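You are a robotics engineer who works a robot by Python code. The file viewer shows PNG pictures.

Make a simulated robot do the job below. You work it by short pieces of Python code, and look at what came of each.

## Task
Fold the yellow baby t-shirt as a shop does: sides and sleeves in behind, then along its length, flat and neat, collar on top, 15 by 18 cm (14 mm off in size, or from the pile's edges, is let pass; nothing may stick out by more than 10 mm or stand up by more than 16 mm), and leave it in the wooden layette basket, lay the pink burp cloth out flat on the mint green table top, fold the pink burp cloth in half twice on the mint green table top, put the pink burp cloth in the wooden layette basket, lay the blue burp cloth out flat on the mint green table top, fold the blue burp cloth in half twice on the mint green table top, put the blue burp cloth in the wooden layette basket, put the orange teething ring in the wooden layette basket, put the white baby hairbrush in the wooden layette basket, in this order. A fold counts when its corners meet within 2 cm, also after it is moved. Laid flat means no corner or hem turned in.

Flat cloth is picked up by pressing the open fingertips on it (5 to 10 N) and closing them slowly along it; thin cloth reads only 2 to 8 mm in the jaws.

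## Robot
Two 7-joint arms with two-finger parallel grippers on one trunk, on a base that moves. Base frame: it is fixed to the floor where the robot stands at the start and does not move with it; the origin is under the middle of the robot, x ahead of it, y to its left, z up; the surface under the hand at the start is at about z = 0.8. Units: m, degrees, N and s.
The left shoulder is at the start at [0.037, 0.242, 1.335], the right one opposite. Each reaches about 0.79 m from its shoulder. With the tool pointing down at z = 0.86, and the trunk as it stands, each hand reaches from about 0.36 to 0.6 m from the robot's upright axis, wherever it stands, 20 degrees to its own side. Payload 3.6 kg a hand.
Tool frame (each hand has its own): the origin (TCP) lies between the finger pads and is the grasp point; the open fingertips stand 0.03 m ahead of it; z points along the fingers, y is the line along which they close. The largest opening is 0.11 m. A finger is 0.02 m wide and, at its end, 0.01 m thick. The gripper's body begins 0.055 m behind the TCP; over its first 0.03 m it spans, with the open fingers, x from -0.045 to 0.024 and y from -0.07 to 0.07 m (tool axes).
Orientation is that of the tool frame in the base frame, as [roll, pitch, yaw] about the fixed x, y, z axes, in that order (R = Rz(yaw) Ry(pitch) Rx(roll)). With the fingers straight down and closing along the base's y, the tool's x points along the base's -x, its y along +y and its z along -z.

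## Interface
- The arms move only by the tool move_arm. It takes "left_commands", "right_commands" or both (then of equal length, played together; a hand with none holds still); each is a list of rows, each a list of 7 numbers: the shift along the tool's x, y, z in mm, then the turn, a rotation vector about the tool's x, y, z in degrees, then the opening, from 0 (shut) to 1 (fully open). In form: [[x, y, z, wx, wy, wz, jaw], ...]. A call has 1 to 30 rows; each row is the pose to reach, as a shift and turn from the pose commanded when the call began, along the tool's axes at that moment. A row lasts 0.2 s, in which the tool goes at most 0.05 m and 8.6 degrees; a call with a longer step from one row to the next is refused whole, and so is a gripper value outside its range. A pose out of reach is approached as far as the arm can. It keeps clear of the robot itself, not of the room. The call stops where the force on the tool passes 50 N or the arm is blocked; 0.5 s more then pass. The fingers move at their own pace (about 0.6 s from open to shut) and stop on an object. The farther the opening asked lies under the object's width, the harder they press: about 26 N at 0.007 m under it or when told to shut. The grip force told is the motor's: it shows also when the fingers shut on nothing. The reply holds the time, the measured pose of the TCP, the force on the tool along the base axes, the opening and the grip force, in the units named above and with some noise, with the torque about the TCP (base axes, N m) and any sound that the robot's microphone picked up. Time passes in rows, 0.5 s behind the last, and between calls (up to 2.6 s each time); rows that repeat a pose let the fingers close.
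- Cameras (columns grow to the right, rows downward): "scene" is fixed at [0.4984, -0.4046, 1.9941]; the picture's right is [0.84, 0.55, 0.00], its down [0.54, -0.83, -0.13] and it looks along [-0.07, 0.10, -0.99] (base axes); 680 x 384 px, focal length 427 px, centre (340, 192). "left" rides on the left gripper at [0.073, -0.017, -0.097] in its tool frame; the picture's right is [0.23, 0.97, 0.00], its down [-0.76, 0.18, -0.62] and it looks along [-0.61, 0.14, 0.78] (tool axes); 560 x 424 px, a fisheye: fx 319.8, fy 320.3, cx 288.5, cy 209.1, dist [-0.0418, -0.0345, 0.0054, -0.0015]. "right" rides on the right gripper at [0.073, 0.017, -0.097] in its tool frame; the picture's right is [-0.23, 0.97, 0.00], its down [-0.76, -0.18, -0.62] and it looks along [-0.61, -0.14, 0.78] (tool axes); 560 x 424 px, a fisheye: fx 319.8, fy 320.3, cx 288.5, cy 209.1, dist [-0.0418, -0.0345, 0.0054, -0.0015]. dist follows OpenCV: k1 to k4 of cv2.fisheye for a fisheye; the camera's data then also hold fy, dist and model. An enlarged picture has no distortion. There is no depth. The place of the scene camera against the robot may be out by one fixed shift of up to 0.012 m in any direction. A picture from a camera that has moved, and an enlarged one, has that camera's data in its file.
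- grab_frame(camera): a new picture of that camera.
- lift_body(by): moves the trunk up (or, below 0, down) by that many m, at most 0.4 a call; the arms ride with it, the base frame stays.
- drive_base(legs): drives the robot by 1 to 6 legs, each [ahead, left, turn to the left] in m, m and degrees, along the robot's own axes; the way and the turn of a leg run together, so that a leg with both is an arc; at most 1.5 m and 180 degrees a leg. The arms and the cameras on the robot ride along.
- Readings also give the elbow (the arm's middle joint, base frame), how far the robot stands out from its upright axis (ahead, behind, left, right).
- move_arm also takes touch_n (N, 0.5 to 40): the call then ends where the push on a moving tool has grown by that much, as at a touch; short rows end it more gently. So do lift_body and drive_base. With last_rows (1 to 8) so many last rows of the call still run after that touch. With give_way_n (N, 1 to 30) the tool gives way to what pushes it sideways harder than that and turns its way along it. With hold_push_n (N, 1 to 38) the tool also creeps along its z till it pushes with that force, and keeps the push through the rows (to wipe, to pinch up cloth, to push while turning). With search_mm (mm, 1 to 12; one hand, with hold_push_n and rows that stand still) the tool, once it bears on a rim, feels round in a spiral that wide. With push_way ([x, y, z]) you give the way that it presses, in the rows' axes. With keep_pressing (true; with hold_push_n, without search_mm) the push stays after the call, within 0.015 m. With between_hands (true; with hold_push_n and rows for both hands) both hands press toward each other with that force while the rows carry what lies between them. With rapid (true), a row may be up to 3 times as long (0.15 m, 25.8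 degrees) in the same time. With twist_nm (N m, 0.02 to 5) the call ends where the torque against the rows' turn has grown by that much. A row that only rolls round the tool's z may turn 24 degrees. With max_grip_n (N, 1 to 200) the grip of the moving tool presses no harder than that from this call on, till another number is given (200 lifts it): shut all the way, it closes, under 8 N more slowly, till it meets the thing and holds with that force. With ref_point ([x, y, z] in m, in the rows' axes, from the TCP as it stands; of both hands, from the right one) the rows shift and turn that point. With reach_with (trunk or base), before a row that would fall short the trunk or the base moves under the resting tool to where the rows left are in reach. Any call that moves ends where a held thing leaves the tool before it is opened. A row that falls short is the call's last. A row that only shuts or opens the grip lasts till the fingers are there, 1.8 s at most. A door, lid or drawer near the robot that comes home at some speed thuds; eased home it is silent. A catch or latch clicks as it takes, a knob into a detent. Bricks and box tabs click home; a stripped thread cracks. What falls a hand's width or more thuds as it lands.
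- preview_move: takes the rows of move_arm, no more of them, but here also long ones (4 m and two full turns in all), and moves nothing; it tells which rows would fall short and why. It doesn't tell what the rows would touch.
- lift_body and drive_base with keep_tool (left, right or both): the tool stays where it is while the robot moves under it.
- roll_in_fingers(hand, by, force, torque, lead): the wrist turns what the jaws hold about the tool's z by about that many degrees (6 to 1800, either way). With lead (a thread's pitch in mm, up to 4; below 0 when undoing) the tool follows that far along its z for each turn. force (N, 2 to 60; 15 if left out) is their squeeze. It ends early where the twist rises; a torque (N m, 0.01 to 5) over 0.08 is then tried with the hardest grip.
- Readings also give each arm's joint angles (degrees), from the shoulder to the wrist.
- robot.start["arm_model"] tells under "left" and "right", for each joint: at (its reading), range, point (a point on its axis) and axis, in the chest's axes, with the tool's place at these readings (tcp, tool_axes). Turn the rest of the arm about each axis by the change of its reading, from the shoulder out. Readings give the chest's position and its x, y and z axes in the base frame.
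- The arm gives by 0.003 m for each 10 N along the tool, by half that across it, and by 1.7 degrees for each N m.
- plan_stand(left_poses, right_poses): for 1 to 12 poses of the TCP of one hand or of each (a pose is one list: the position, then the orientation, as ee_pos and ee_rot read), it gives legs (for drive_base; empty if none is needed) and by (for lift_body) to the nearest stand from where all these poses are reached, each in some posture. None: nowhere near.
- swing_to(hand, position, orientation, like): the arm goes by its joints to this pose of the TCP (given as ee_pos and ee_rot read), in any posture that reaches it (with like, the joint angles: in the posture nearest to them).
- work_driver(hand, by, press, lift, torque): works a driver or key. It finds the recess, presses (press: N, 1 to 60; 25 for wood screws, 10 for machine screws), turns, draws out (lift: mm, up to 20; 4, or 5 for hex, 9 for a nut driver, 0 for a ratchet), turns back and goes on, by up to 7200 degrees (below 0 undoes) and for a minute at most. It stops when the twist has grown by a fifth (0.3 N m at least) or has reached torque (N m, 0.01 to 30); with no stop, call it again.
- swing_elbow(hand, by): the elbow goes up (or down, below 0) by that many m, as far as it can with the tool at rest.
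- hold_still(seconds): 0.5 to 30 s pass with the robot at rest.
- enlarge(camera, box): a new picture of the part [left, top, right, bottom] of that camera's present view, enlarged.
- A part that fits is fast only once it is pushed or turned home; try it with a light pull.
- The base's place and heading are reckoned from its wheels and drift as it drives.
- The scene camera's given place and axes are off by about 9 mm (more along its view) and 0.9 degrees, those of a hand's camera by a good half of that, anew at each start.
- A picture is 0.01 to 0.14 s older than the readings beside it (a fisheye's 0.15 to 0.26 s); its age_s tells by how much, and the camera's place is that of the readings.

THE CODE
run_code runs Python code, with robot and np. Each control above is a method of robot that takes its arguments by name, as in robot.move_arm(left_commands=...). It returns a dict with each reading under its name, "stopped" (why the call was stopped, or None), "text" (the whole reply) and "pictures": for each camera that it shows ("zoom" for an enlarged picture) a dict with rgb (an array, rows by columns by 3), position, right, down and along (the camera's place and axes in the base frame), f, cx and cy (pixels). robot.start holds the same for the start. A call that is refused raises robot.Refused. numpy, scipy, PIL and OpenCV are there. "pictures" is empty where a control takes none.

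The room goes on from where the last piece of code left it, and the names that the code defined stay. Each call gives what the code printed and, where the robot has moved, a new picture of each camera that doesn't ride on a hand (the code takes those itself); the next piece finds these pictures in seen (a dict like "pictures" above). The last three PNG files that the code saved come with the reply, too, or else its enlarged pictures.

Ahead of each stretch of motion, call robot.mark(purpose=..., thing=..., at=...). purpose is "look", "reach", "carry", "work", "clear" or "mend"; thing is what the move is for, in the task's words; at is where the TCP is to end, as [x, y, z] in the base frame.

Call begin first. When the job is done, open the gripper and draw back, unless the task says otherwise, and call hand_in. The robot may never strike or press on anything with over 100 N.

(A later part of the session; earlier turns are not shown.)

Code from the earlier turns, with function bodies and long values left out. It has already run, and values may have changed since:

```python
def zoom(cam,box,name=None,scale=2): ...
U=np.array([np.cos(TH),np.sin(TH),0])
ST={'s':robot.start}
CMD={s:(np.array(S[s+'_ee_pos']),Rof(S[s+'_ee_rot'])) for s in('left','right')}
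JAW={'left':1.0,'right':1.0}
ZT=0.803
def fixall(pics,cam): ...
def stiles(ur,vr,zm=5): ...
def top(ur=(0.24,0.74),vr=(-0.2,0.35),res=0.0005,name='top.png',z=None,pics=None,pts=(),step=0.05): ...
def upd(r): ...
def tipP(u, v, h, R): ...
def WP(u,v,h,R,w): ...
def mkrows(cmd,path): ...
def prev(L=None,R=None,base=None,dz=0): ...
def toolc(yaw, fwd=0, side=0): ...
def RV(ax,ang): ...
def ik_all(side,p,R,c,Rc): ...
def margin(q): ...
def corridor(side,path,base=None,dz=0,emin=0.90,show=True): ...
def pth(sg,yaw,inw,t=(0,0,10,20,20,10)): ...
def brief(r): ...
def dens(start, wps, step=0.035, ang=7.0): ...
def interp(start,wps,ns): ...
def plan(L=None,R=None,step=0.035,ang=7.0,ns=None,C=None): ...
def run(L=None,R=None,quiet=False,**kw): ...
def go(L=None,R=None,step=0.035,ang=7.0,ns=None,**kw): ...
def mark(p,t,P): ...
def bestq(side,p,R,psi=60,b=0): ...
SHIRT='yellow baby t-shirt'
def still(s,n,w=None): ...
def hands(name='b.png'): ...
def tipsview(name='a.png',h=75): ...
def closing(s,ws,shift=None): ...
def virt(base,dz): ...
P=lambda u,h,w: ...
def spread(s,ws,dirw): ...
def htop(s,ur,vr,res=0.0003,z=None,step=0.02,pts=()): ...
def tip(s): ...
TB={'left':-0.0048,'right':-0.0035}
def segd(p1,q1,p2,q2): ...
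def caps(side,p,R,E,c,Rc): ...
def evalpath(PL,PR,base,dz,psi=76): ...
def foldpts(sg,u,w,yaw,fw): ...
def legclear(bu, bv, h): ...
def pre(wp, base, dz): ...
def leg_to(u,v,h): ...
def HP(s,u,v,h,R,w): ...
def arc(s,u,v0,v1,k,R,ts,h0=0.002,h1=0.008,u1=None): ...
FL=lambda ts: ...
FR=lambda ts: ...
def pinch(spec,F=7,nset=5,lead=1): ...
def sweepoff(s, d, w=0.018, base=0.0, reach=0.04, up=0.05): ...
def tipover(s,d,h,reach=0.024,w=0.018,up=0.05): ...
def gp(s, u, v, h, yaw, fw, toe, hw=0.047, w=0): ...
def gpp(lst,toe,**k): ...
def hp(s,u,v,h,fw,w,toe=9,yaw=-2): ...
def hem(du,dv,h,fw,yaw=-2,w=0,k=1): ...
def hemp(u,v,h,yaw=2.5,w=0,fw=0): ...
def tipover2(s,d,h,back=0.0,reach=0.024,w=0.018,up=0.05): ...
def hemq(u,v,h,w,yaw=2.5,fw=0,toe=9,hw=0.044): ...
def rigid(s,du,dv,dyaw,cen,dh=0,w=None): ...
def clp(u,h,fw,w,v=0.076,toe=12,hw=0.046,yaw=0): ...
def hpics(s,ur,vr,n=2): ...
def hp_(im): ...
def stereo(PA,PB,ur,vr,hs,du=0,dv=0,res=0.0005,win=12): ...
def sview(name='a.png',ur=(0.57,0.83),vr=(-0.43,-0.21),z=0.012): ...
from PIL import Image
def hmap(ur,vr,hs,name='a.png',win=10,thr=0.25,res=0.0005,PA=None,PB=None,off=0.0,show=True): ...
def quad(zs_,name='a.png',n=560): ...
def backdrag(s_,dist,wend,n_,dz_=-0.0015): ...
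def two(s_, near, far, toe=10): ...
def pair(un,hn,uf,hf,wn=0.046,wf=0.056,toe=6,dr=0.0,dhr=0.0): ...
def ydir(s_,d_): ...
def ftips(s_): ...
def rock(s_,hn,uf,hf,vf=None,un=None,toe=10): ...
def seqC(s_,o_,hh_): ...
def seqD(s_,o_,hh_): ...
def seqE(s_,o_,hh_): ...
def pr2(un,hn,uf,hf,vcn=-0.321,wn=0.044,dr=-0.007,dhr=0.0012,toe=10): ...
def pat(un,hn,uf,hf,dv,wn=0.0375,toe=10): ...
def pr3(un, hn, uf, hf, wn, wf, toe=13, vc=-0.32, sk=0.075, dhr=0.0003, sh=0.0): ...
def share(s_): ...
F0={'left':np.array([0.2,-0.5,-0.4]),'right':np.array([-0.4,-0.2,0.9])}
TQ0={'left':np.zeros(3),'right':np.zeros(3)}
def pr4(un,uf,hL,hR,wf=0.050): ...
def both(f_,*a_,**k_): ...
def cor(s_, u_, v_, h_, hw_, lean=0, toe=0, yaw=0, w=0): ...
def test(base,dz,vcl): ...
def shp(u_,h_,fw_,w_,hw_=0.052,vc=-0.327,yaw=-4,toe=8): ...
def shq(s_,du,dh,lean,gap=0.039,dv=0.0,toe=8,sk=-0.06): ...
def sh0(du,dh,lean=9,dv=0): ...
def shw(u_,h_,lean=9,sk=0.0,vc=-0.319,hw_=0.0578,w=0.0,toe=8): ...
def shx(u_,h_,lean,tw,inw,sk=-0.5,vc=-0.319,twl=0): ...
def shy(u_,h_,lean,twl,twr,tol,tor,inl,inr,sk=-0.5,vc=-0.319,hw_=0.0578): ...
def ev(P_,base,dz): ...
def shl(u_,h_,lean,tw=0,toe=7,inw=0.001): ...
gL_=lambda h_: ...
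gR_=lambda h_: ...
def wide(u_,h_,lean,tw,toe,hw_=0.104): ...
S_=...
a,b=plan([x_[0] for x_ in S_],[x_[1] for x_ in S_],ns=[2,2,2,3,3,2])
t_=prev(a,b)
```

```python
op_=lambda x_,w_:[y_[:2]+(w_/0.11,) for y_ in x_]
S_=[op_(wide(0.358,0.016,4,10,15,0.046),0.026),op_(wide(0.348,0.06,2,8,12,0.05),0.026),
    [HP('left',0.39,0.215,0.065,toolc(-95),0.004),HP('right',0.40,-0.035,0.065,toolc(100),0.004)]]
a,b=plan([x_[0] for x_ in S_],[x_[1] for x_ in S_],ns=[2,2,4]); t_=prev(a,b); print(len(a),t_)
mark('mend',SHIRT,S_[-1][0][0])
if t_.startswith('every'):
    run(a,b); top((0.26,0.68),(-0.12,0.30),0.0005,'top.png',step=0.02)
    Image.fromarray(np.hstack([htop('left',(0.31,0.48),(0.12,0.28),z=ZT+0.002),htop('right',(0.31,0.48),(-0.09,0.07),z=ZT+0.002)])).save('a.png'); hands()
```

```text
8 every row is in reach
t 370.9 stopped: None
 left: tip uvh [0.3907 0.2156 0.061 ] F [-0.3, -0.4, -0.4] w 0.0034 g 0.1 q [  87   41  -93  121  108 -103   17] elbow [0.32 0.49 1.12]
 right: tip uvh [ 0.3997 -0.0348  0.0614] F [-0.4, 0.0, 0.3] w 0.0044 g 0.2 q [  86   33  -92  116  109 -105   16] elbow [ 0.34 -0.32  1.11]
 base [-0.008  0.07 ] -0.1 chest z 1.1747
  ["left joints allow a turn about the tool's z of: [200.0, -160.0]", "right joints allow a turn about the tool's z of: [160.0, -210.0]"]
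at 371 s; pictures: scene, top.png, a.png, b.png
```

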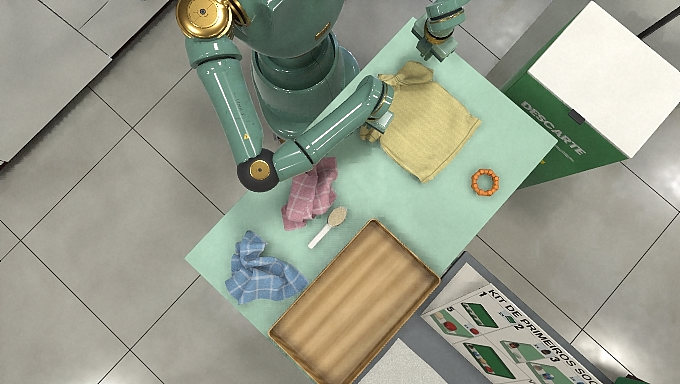

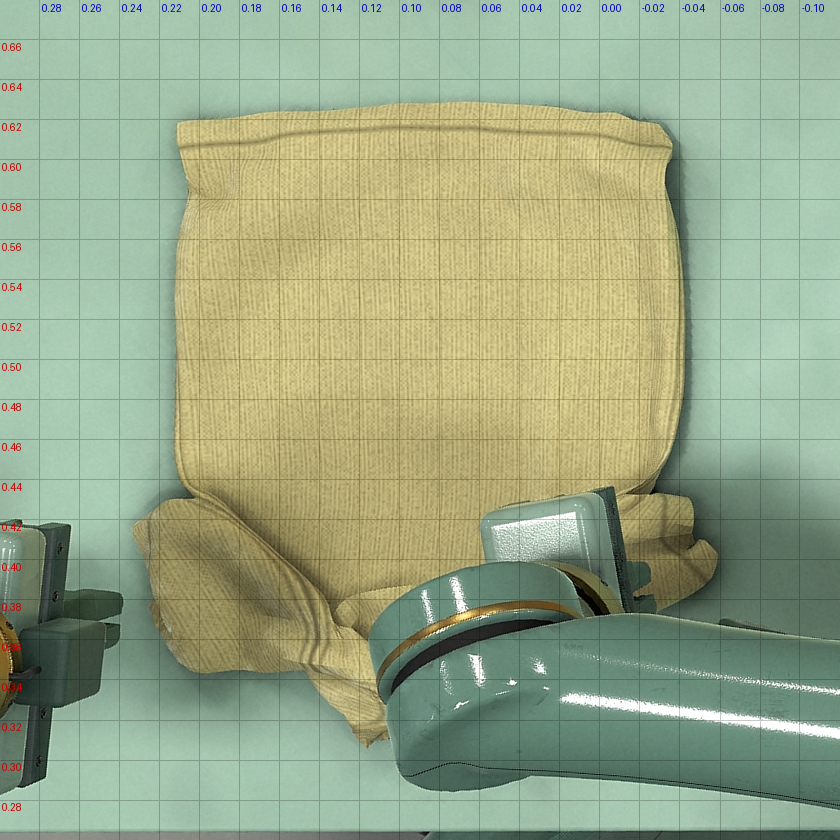

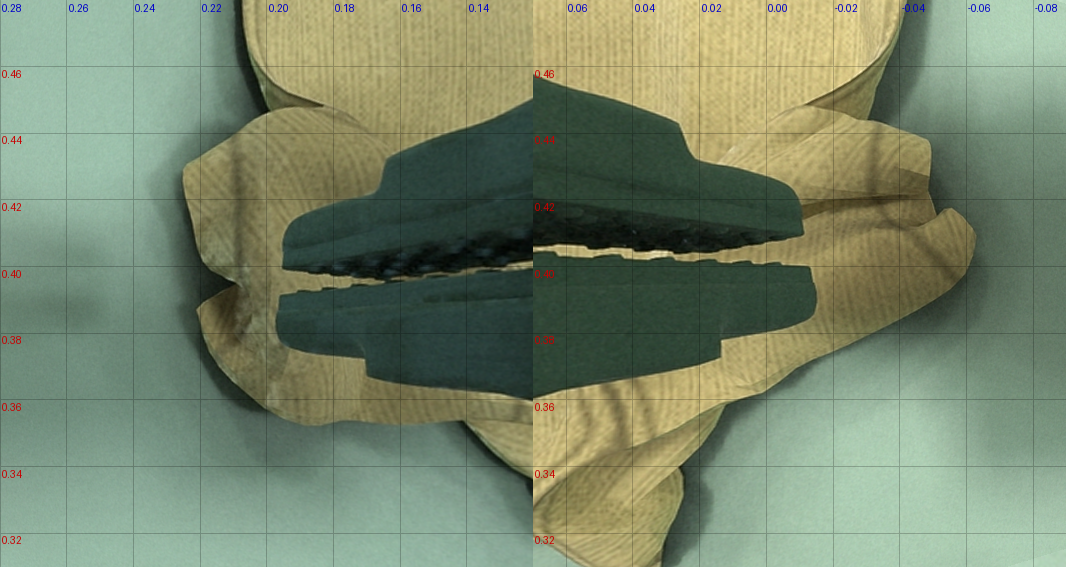

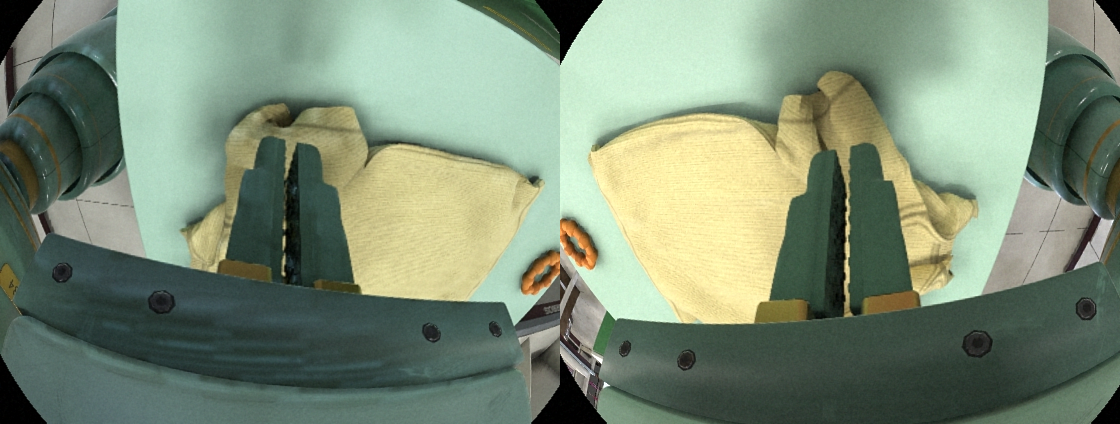

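```python
a,b=plan([HP('left',0.420,0.215,0.025,toolc(-92),0.004),HP('left',0.420,0.215,0.003,toolc(-92),0.004)],[HP('right',0.431,-0.040,0.025,toolc(95),0.004),HP('right',0.431,-0.040,0.003,toolc(95),0.004)],ns=[2,2]); run(a,b,quiet=True)
run(still('left',3),still('right',3),hold_push_n=3.5,quiet=True)
hl,hr=tip('left')[2],tip('right')[2]
L_=[WP(0.428,0.264,hl,toolc(-115),0.004)]; R_=[WP(0.430,-0.094,hr,toolc(115),0.004)]
a,b=plan(L_,R_,ns=[7]); mark('mend',SHIRT,L_[-1][0]); run(a,b,hold_push_n=3.5)
top((0.24,0.68),(-0.16,0.32),0.0005,'top.png',step=0.02); hands()
```

```text
t 374.9 stopped: None
 left: tip uvh [ 0.4279  0.2626 -0.0019] F [-0.3, -1.9, 2.5] w 0.0034 g 0.0 q [ 77  46 -90 110  99 -96 -19] elbow [0.29 0.51 1.08]
 right: tip uvh [ 0.4288 -0.094  -0.0011] F [0.0, 1.7, 3.6] w 0.0042 g 0.0 q [  76   40  -88  108  100 -100  -14] elbow [ 0.3  -0.35  1.07]
 base [-0.008  0.07 ] -0.1 chest z 1.173
  ["left joints allow a turn about the tool's z of: [150.0, -190.0]", "right joints allow a turn about the tool's z of: [190.0, -160.0]"]
at 375 s; pictures: scene, top.png, b.png
```

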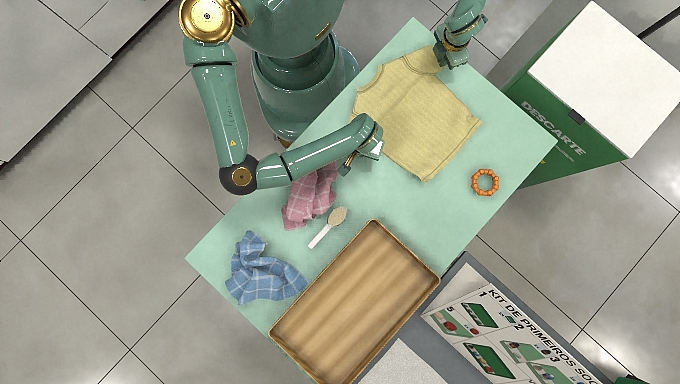

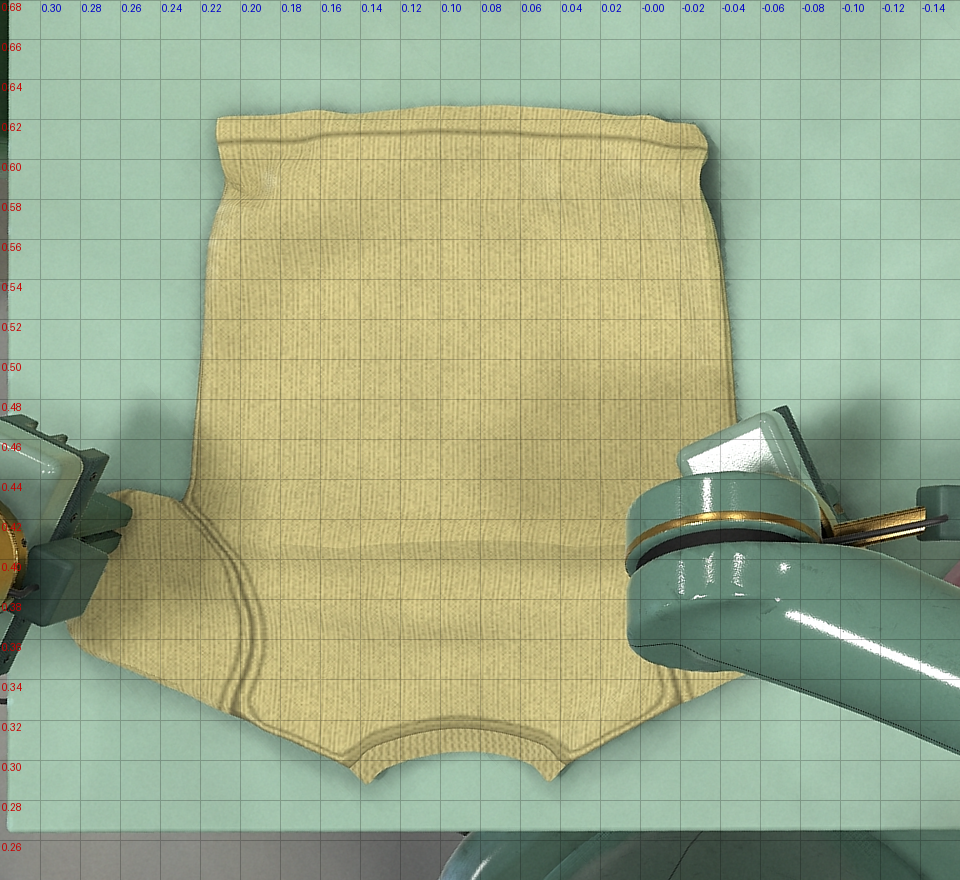

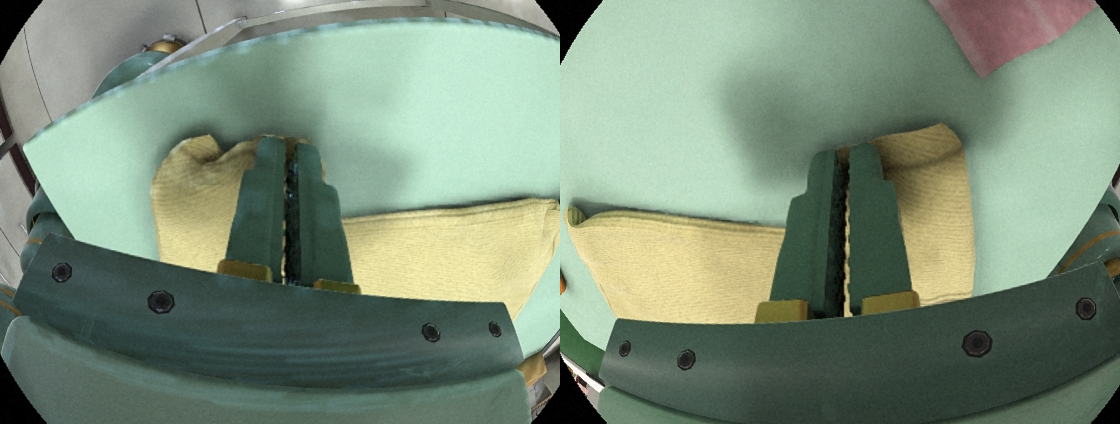

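```python
import inspect, linecache
top((0.24,0.80),(-0.2,0.35),0.0006,'top.png',step=0.05)
hands('b.png')
print(tip('left'),tip('right'),ST['s']['robot x, y, heading'])
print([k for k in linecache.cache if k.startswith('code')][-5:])
```

```text
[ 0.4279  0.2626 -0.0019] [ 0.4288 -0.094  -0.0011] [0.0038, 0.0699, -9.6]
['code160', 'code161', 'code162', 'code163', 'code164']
at 375 s; pictures: top.png, b.png
```

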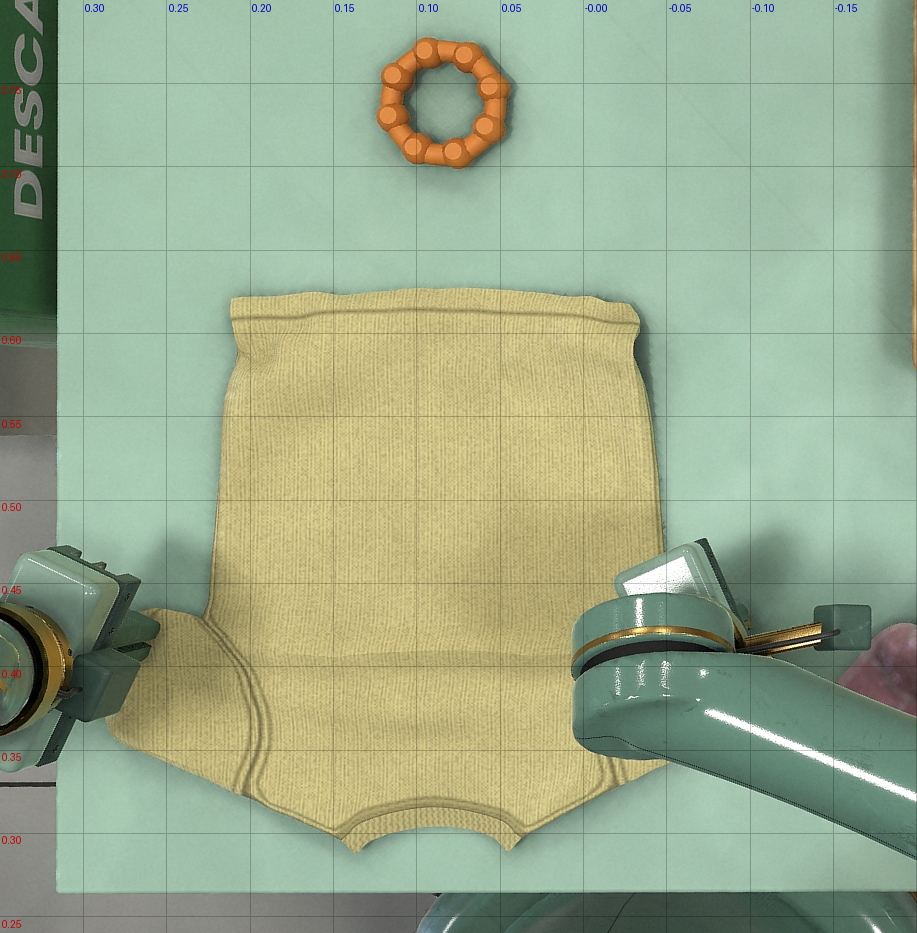

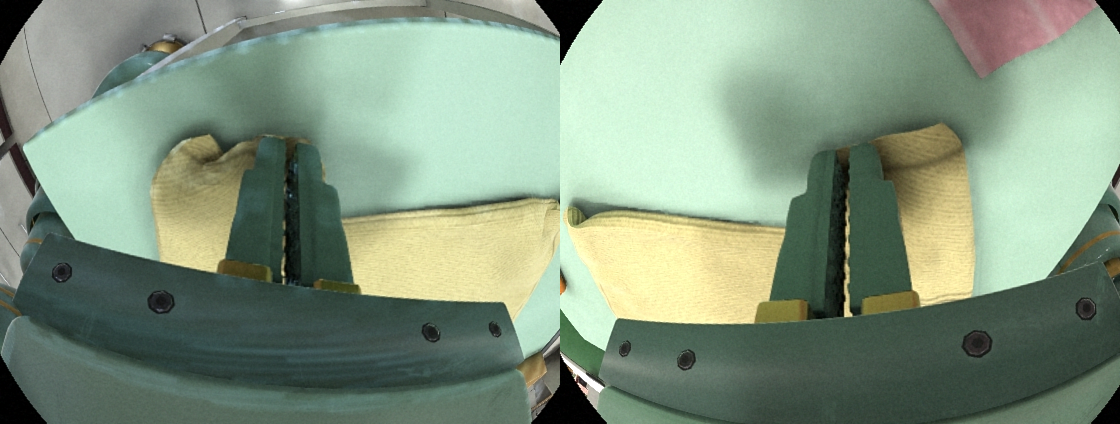

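```python
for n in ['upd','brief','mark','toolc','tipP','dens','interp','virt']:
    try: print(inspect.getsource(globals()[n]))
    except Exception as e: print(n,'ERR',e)
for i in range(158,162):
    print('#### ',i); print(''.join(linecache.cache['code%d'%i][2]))
zs=[zoom('left',[130,90,330,290]),zoom('right',[240,90,440,290]),zoom('left',[440,150,560,270]),zoom('right',[0,160,120,280])]
quad(zs,'a.png',500)
```

```text
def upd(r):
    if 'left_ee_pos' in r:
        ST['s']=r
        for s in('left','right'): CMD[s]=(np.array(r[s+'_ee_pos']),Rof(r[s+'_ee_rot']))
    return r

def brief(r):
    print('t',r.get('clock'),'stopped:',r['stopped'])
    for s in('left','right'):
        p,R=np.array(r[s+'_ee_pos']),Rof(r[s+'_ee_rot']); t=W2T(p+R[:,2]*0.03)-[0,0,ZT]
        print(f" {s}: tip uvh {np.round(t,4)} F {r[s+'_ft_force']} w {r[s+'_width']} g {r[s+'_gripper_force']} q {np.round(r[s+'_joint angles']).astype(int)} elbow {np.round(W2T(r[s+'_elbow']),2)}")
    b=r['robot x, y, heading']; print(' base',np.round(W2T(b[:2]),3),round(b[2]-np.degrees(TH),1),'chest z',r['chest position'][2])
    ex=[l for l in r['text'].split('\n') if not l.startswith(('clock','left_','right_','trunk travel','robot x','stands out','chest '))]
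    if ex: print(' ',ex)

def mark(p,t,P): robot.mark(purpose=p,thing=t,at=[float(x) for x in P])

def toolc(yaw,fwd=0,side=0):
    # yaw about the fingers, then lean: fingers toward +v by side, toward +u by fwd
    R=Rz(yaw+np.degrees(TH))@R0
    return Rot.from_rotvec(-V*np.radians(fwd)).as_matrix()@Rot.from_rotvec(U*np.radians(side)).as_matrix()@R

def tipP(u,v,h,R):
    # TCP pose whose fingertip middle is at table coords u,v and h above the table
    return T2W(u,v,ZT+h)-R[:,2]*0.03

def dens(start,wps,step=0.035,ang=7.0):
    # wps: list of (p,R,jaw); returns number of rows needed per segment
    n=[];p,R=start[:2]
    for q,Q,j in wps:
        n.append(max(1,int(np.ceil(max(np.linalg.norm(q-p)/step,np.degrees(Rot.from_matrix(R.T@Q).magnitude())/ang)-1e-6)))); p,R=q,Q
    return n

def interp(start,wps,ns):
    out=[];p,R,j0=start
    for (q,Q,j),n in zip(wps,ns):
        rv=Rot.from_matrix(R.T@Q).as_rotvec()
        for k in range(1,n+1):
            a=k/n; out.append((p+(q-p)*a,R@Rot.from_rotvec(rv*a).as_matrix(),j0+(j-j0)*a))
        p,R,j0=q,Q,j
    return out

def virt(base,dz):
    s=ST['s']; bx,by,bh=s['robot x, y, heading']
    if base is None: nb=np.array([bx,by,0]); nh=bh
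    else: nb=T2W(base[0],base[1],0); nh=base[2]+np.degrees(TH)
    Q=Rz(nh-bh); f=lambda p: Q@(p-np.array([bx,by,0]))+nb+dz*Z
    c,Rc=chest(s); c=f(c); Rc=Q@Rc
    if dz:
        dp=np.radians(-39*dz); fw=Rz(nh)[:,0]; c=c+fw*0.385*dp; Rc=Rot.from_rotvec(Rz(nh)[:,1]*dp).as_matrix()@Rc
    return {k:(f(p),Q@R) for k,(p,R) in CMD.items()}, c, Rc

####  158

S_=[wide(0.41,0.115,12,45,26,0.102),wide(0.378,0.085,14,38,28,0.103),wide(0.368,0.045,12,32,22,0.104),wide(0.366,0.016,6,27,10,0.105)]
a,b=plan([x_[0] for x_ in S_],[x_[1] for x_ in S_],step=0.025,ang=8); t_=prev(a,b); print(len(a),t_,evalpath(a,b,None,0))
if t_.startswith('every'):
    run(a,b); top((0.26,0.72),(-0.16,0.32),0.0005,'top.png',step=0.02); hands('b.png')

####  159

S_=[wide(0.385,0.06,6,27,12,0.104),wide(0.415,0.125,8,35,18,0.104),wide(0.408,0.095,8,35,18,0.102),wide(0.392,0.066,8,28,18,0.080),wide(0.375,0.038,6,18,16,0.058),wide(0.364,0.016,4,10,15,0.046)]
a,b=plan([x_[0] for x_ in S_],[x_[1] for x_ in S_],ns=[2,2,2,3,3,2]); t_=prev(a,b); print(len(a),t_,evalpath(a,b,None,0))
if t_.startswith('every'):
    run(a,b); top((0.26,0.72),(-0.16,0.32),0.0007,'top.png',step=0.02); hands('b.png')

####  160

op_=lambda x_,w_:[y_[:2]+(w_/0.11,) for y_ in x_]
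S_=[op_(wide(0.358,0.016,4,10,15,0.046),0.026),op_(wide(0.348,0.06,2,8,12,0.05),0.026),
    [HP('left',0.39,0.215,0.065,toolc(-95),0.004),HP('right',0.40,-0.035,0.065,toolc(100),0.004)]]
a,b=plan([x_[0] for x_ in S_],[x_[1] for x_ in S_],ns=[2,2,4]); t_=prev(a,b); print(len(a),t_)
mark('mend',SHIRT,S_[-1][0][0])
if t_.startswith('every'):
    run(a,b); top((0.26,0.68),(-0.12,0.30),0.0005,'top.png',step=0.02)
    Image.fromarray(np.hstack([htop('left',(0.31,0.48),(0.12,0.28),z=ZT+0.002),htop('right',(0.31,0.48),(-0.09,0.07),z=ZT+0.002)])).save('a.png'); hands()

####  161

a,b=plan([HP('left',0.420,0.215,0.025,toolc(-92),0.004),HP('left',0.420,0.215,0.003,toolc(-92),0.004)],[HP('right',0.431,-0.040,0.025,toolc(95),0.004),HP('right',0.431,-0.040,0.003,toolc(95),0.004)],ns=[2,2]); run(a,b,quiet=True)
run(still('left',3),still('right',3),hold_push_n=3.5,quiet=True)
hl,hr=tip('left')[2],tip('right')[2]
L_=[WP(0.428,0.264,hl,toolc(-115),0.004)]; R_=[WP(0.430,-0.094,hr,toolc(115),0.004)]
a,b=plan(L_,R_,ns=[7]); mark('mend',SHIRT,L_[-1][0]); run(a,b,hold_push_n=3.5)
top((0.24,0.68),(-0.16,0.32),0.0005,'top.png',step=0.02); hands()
at 375 s; pictures: a.png
```

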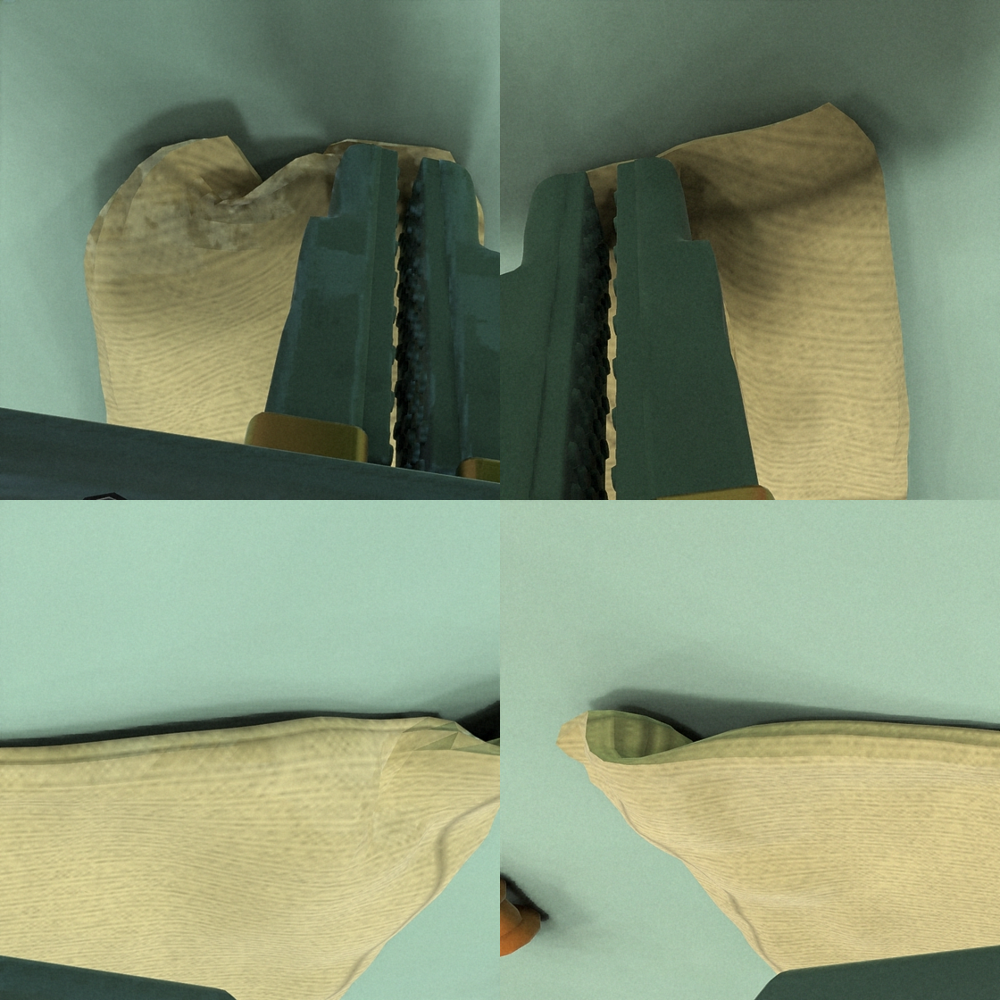

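```python
Image.fromarray(np.hstack([htop('left',(0.33,0.48),(0.20,0.33),res=0.00025,step=0.01,z=ZT+TB['left']+0.003),htop('right',(0.33,0.48),(-0.15,-0.02),res=0.00025,step=0.01,z=ZT+TB['right']+0.003)])).save('a.png')
print(ftips('left'),ftips('right'),share('left'),share('right'))
```

```text
[array([0.4245, 0.2642, 0.0029]), array([0.4312, 0.261 , 0.0029])] [array([ 0.4251, -0.0957,  0.0024]), array([ 0.4325, -0.0923,  0.0024])] (np.float64(3.8), np.float64(-0.9)) (np.float64(-0.6), np.float64(3.3))
at 375 s; pictures: a.png
```

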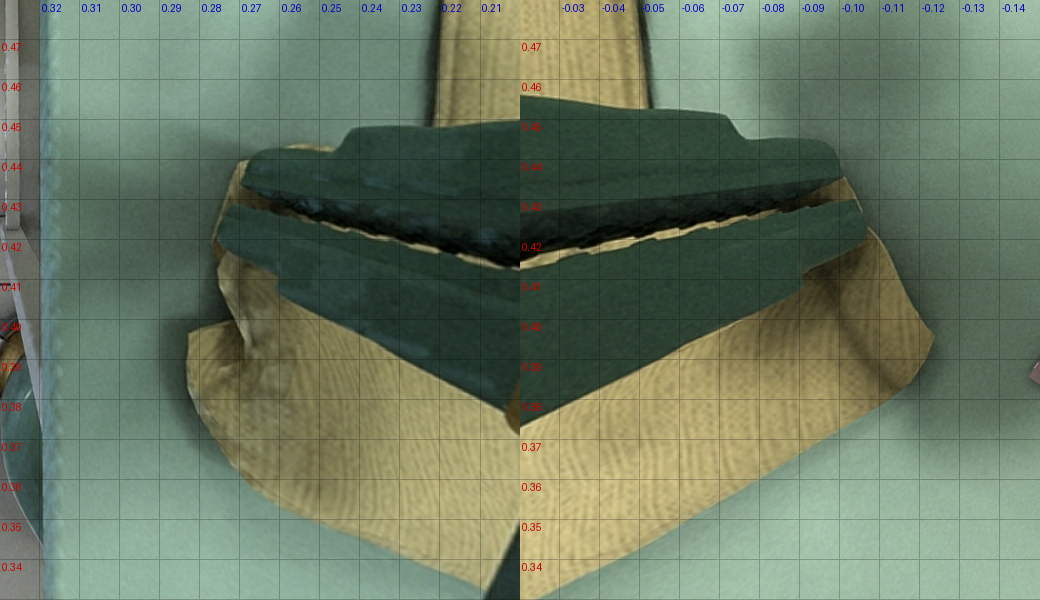

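```python
def sweep2(s_,end,n,dh=0.0008,mover=0):
    ft=ftips(s_); pin_=ft[1-mover]; m0=ft[mover]; e_=np.array([end[0],end[1],pin_[2]+dh]); out=[]
    d0=m0-pin_; d1=e_-pin_; a0=np.arctan2(d0[1],d0[0]); a1=np.arctan2(d1[1],d1[0]); a1=a0+(a1-a0+np.pi)%(2*np.pi)-np.pi
    l0=max(np.hypot(*d0[:2]),0.008); l1=np.hypot(*d1[:2])
    for k in range(1,n+1):
        t=k/n; a_=a0+(a1-a0)*min(1,2*t); l_=l0+(l1-l0)*t; m_=pin_+np.array([l_*np.cos(a_),l_*np.sin(a_),dh*l_/l1])
        out.append(two(s_,m_,pin_,0) if mover==0 else two(s_,pin_,m_,0))
    return out
a=sweep2('left',(0.388,0.292),8,dh=0.0012); b=sweep2('right',(0.397,-0.116),8,dh=0.001)
t_=prev(a,b); print(t_)
mark('mend',SHIRT,a[-1][0])
if t_.startswith('every'):
    run(a,b,hold_push_n=4.5); print(share('left'),share('right'))
    Image.fromarray(np.hstack([htop('left',(0.33,0.48),(0.20,0.33),res=0.00025,step=0.01,z=ZT+TB['left']+0.003),htop('right',(0.33,0.48),(-0.15,-0.02),res=0.00025,step=0.01,z=ZT+TB['right']+0.003)])).save('a.png')
```

```text
every row is in reach
t 377.2 stopped: None
 left: tip uvh [ 0.4118  0.2768 -0.0052] F [2.9, -3.6, 4.3] w 0.0502 g 2.6 q [ 76  48 -91 113  98 -97 -29] elbow [0.28 0.52 1.08]
 right: tip uvh [ 0.4153 -0.1043 -0.0015] F [0.5, 0.1, 4.1] w 0.0383 g 0.0 q [  75   42  -89  111  100 -101  -22] elbow [ 0.3  -0.36  1.07]
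 base [-0.008  0.069] -0.2 chest z 1.173
  ["left joints allow a turn about the tool's z of: [140.0, -200.0]", "right joints allow a turn about the tool's z of: [190.0, -150.0]"]
(np.float64(0.2), np.float64(4.5)) (np.float64(2.0), np.float64(1.2))
at 377 s; pictures: scene, a.png
```

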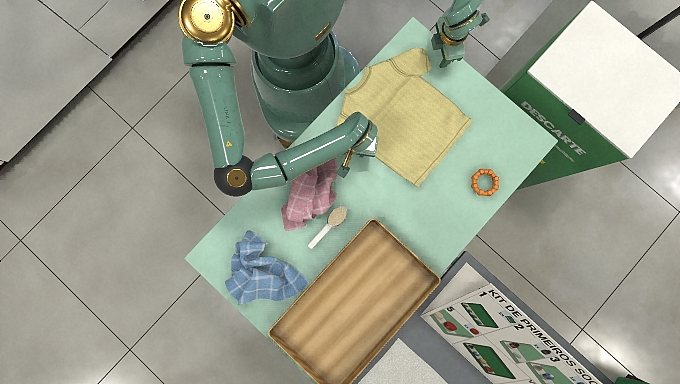

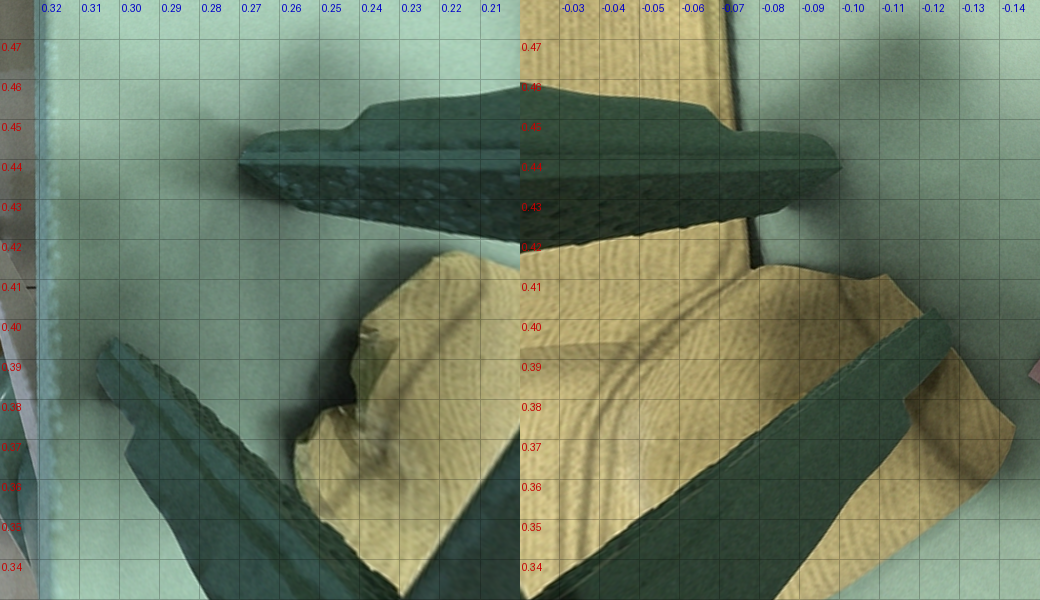

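```python
top((0.22,0.72),(-0.2,0.33),0.0005,'top.png',step=0.02); hands('b.png');
zoom('left',[130,130,330,330],'a.png')
```

```text
at 377 s; pictures: top.png, b.png, a.png
```

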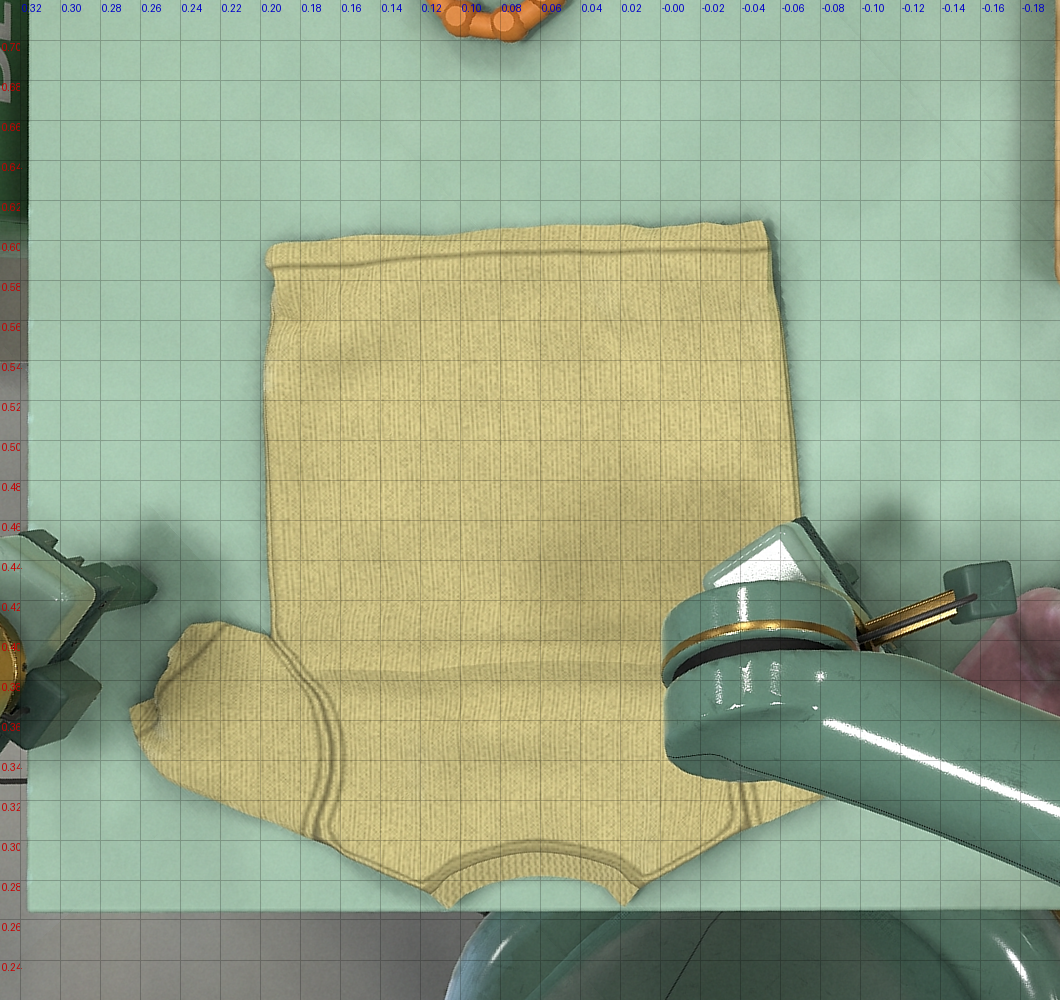

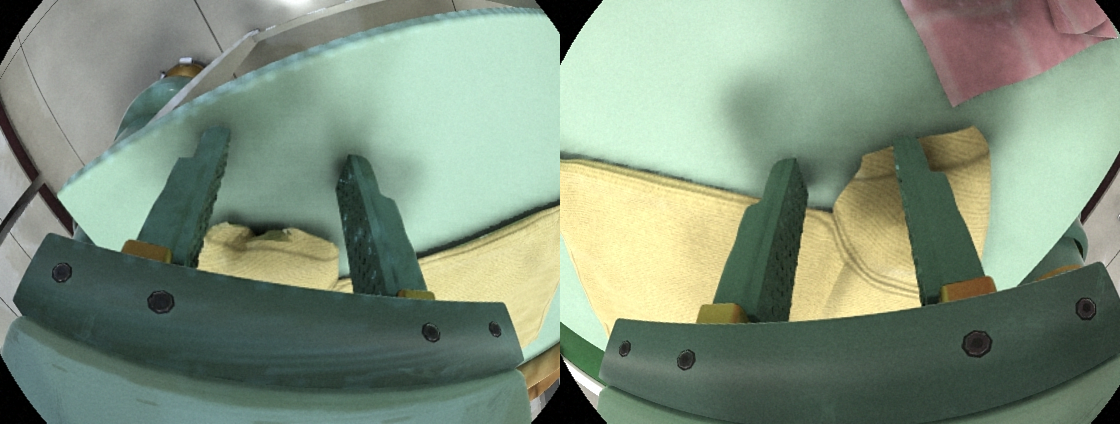

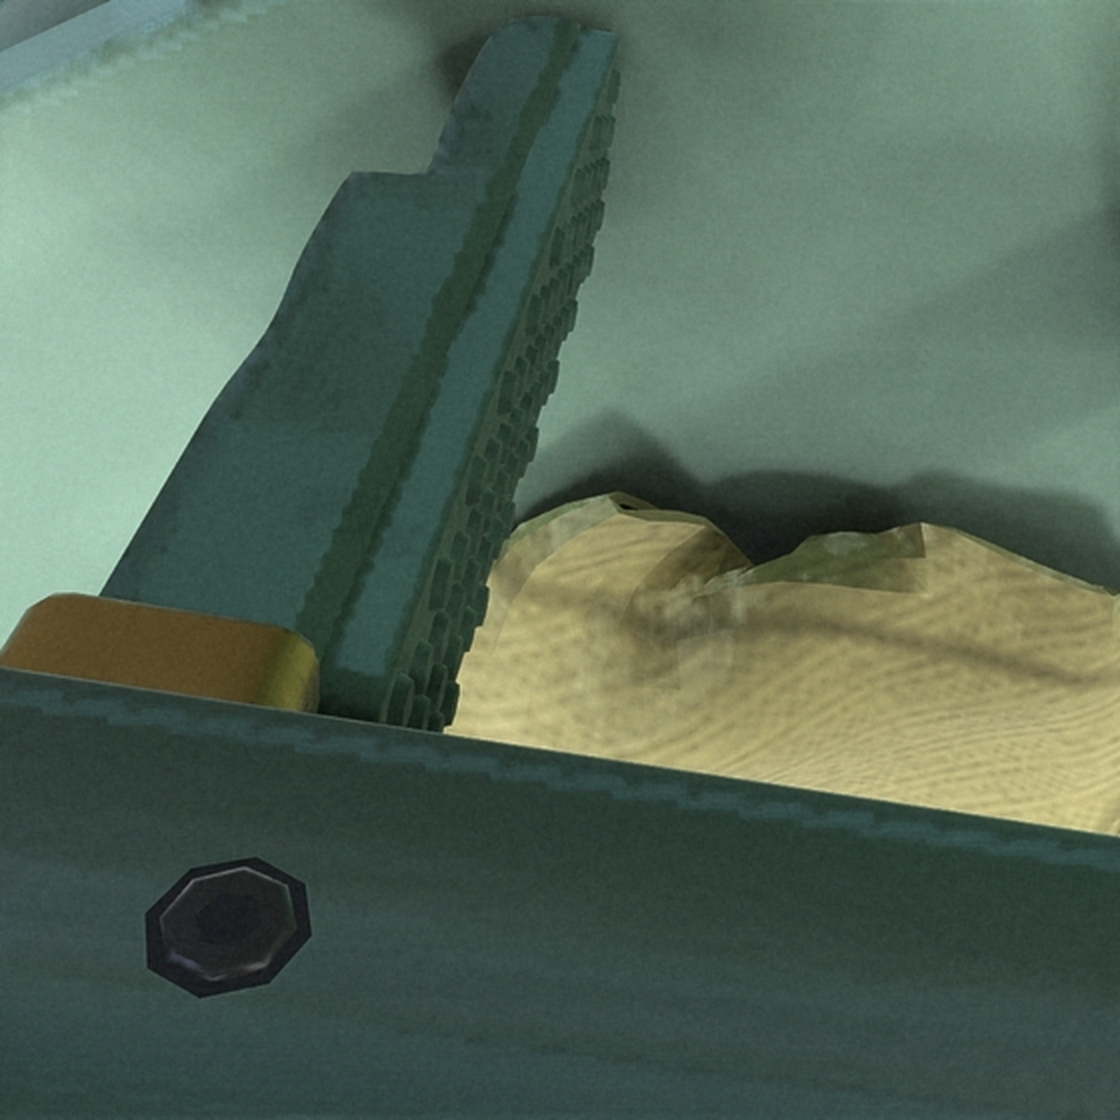

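```python
tl,tr=tip('left'),tip('right')
VC=0.062
L_=[HP('left',tl[0],tl[1],0.035,CMD['left'][1],0.05),HP('left',0.392,VC+0.085,0.035,toolc(-92),0.055),HP('left',0.392,VC+0.08,0.006,toolc(-90),0.055)]
R_=[HP('right',tr[0],tr[1],0.035,CMD['right'][1],0.04),HP('right',0.395,VC-0.085,0.035,toolc(92),0.055),HP('right',0.395,VC-0.08,0.006,toolc(90),0.055)]
a,b=plan(L_,R_,ns=[2,6,2]); t_=prev(a,b); print(t_,evalpath(a,b,None,0))
if t_.startswith('every'):
    mark('mend',SHIRT,a[-1][0]); r=run(a,b,quiet=True)
    for s_ in('left','right'): F0[s_]=np.array(r[s_+'_ft_force']); TQ0[s_]=np.array(r[s_+'_ft_torque'])
    print(F0,TQ0)
    run(still('left',4),still('right',4),hold_push_n=7); print(share('left'),share('right'),ftips('left'),ftips('right'))
    hands('b.png')
```

```text
every row is in reach (27, np.float64(0.036), 110, np.float64(0.148))
{'left': array([-0.1, -0.3,  0.3]), 'right': array([-0.5,  0.1,  0.4])} {'left': array([ 0.05,  0.  , -0.01]), 'right': array([-0.02, -0.06,  0.  ])}
t 380.7 stopped: None
 left: tip uvh [ 0.3898  0.1429 -0.0036] F [-0.5, 0.4, 8.8] w 0.0552 g 0.0 q [ 81  26 -98 110  99 -98  26] elbow [0.35 0.42 1.07]
 right: tip uvh [ 0.3949 -0.0179 -0.0025] F [-0.4, -1.5, 7.1] w 0.0552 g 0.1 q [  79   29  -95  110   99 -100   24] elbow [ 0.34 -0.3   1.07]
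 base [-0.008  0.07 ] -0.1 chest z 1.1731
  ["left joints allow a turn about the tool's z of: [200.0, -150.0]", "right joints allow a turn about the tool's z of: [150.0, -200.0]"]
(np.float64(4.1), np.float64(4.4)) (np.float64(5.1), np.float64(1.6)) [array([0.3602, 0.1429, 0.0014]), array([0.4194, 0.1429, 0.001 ])] [array([ 0.3653, -0.0181,  0.0011]), array([ 0.4245, -0.0177,  0.0009])]
at 381 s; pictures: scene, b.png
```

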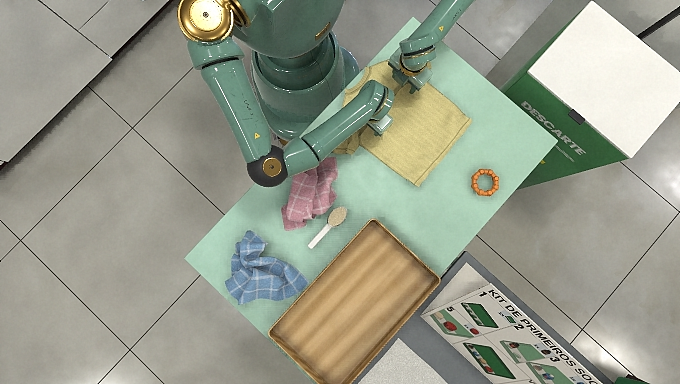

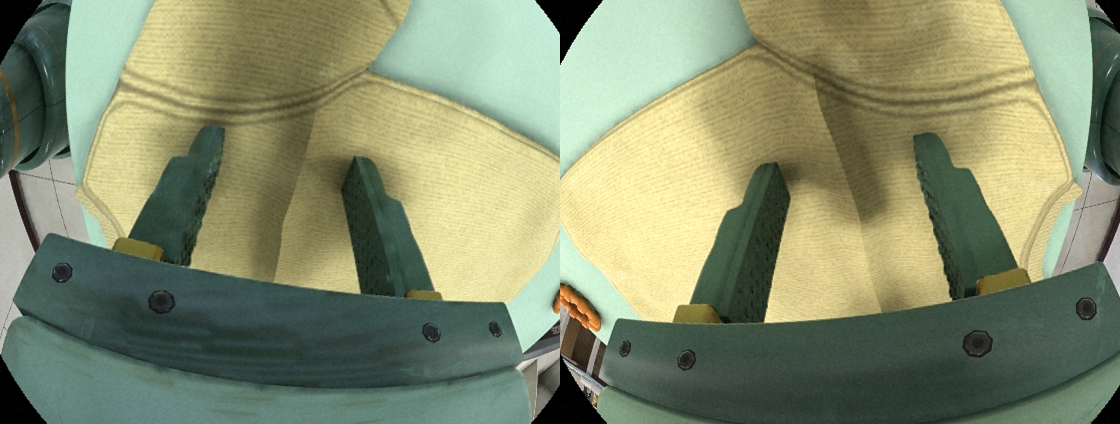

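```python
def spr(s_,n,dn,df):
    p_,R_=CMD[s_]; w0=JAW[s_]*0.11
    return [(p_+U*(dn+df)/2*k/n,R_,(w0+(df-dn)*k/n)/0.11) for k in range(1,n+1)]
a=spr('left',7,0.015,0.043); b=spr('right',7,0.015,0.043)
mark('mend',SHIRT,a[-1][0]); run(a,b,hold_push_n=6); print(share('left'),share('right'))
hands('b.png'); top((0.22,0.72),(-0.2,0.33),0.0006,'top.png',step=0.02);
```

```text
t 382.6 stopped: None
 left: tip uvh [ 0.4175  0.1426 -0.0036] F [-1.2, 0.1, 5.7] w 0.0826 g 0.1 q [ 81  25 -96 104 100 -97  21] elbow [0.35 0.42 1.07]
 right: tip uvh [ 0.4222 -0.0175 -0.0025] F [-1.7, -0.1, 6.7] w 0.0827 g 0.1 q [ 79  27 -93 104 100 -99  19] elbow [ 0.34 -0.29  1.07]
 base [-0.008  0.07 ] -0.1 chest z 1.173
  ["left joints allow a turn about the tool's z of: [190.0, -150.0]", "right joints allow a turn about the tool's z of: [150.0, -190.0]"]
(np.float64(2.5), np.float64(2.9)) (np.float64(5.1), np.float64(1.2))
at 383 s; pictures: scene, b.png, top.png
```

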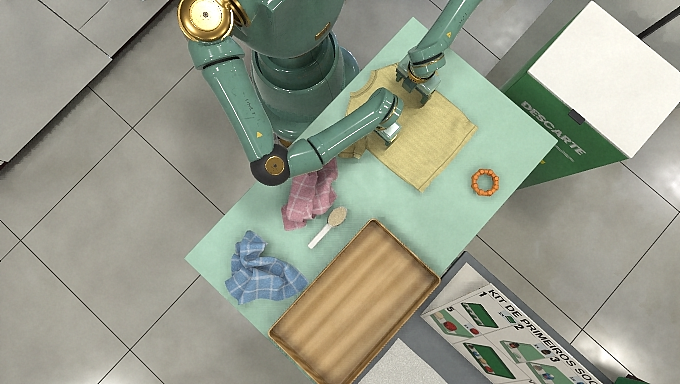

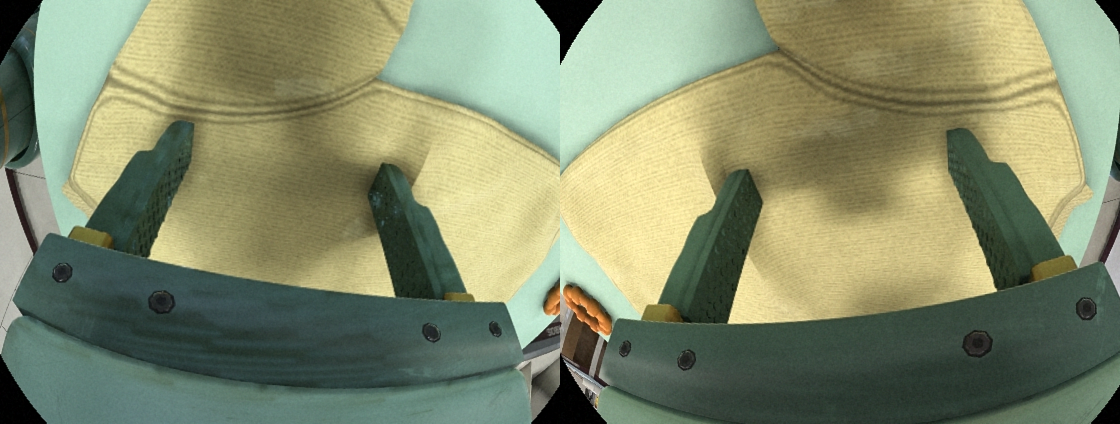

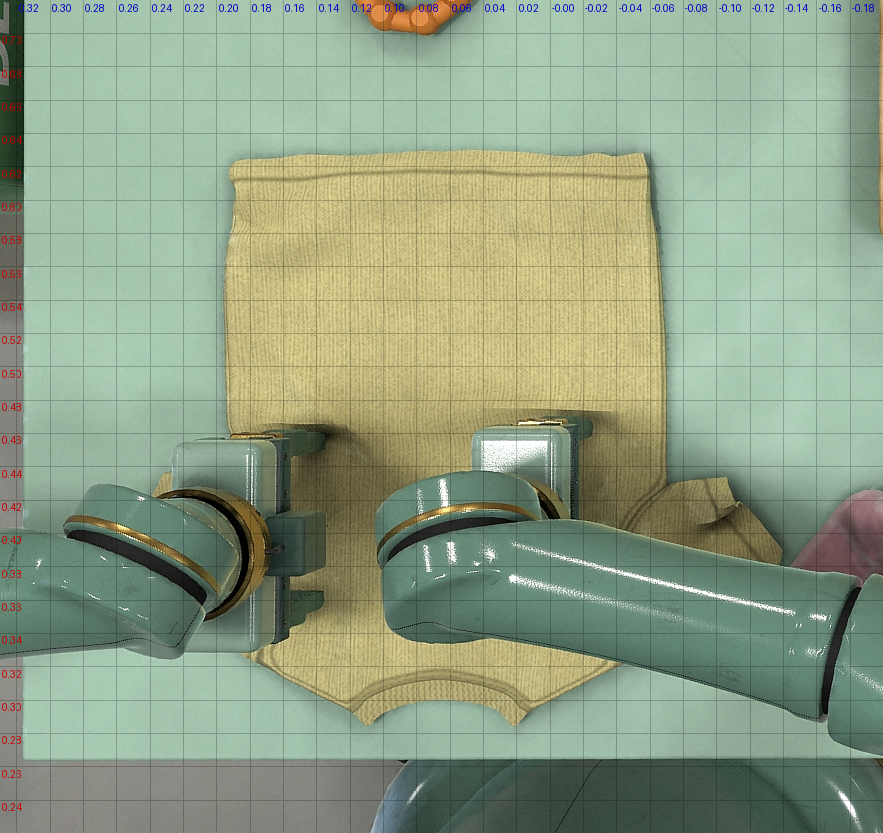

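```python
tl,tr=tip('left'),tip('right'); VC=0.067
RL_,RR_=toolc(-90,10),toolc(90,10)
L_=[HP('left',tl[0],tl[1],0.03,CMD['left'][1],0.082),HP('left',0.618,VC+0.098,0.03,RL_,0.004),HP('left',0.622,VC+0.098,0.005,RL_,0.004)]
R_=[HP('right',tr[0],tr[1],0.03,CMD['right'][1],0.082),HP('right',0.620,VC-0.098,0.03,RR_,0.004),HP('right',0.624,VC-0.098,0.005,RR_,0.004)]
a,b=plan(L_,R_,ns=[1,6,2]); t_=prev(a+[HP('left',0.655,VC+0.12,0.002,RL_,0.004)],b+[HP('right',0.655,VC-0.12,0.002,RR_,0.004)]); print(t_,evalpath(a,b,None,0))
if t_.startswith('every'):
    mark('mend',SHIRT,a[-1][0]); r=run(a,b,quiet=True)
    hands('b.png'); top((0.22,0.72),(-0.2,0.33),0.0006,'top.png',step=0.02)
    Image.fromarray(np.hstack([htop('left',(0.54,0.68),(0.11,0.23),res=0.00025,step=0.01,z=ZT+TB['left']+0.003),htop('right',(0.54,0.68),(-0.09,0.03),res=0.00025,step=0.01,z=ZT+TB['right']+0.003)])).save('a.png')
```

```text
every row is in reach (35, np.float64(0.035), 56, np.float64(0.174))
at 385 s; pictures: scene, b.png, top.png, a.png
```

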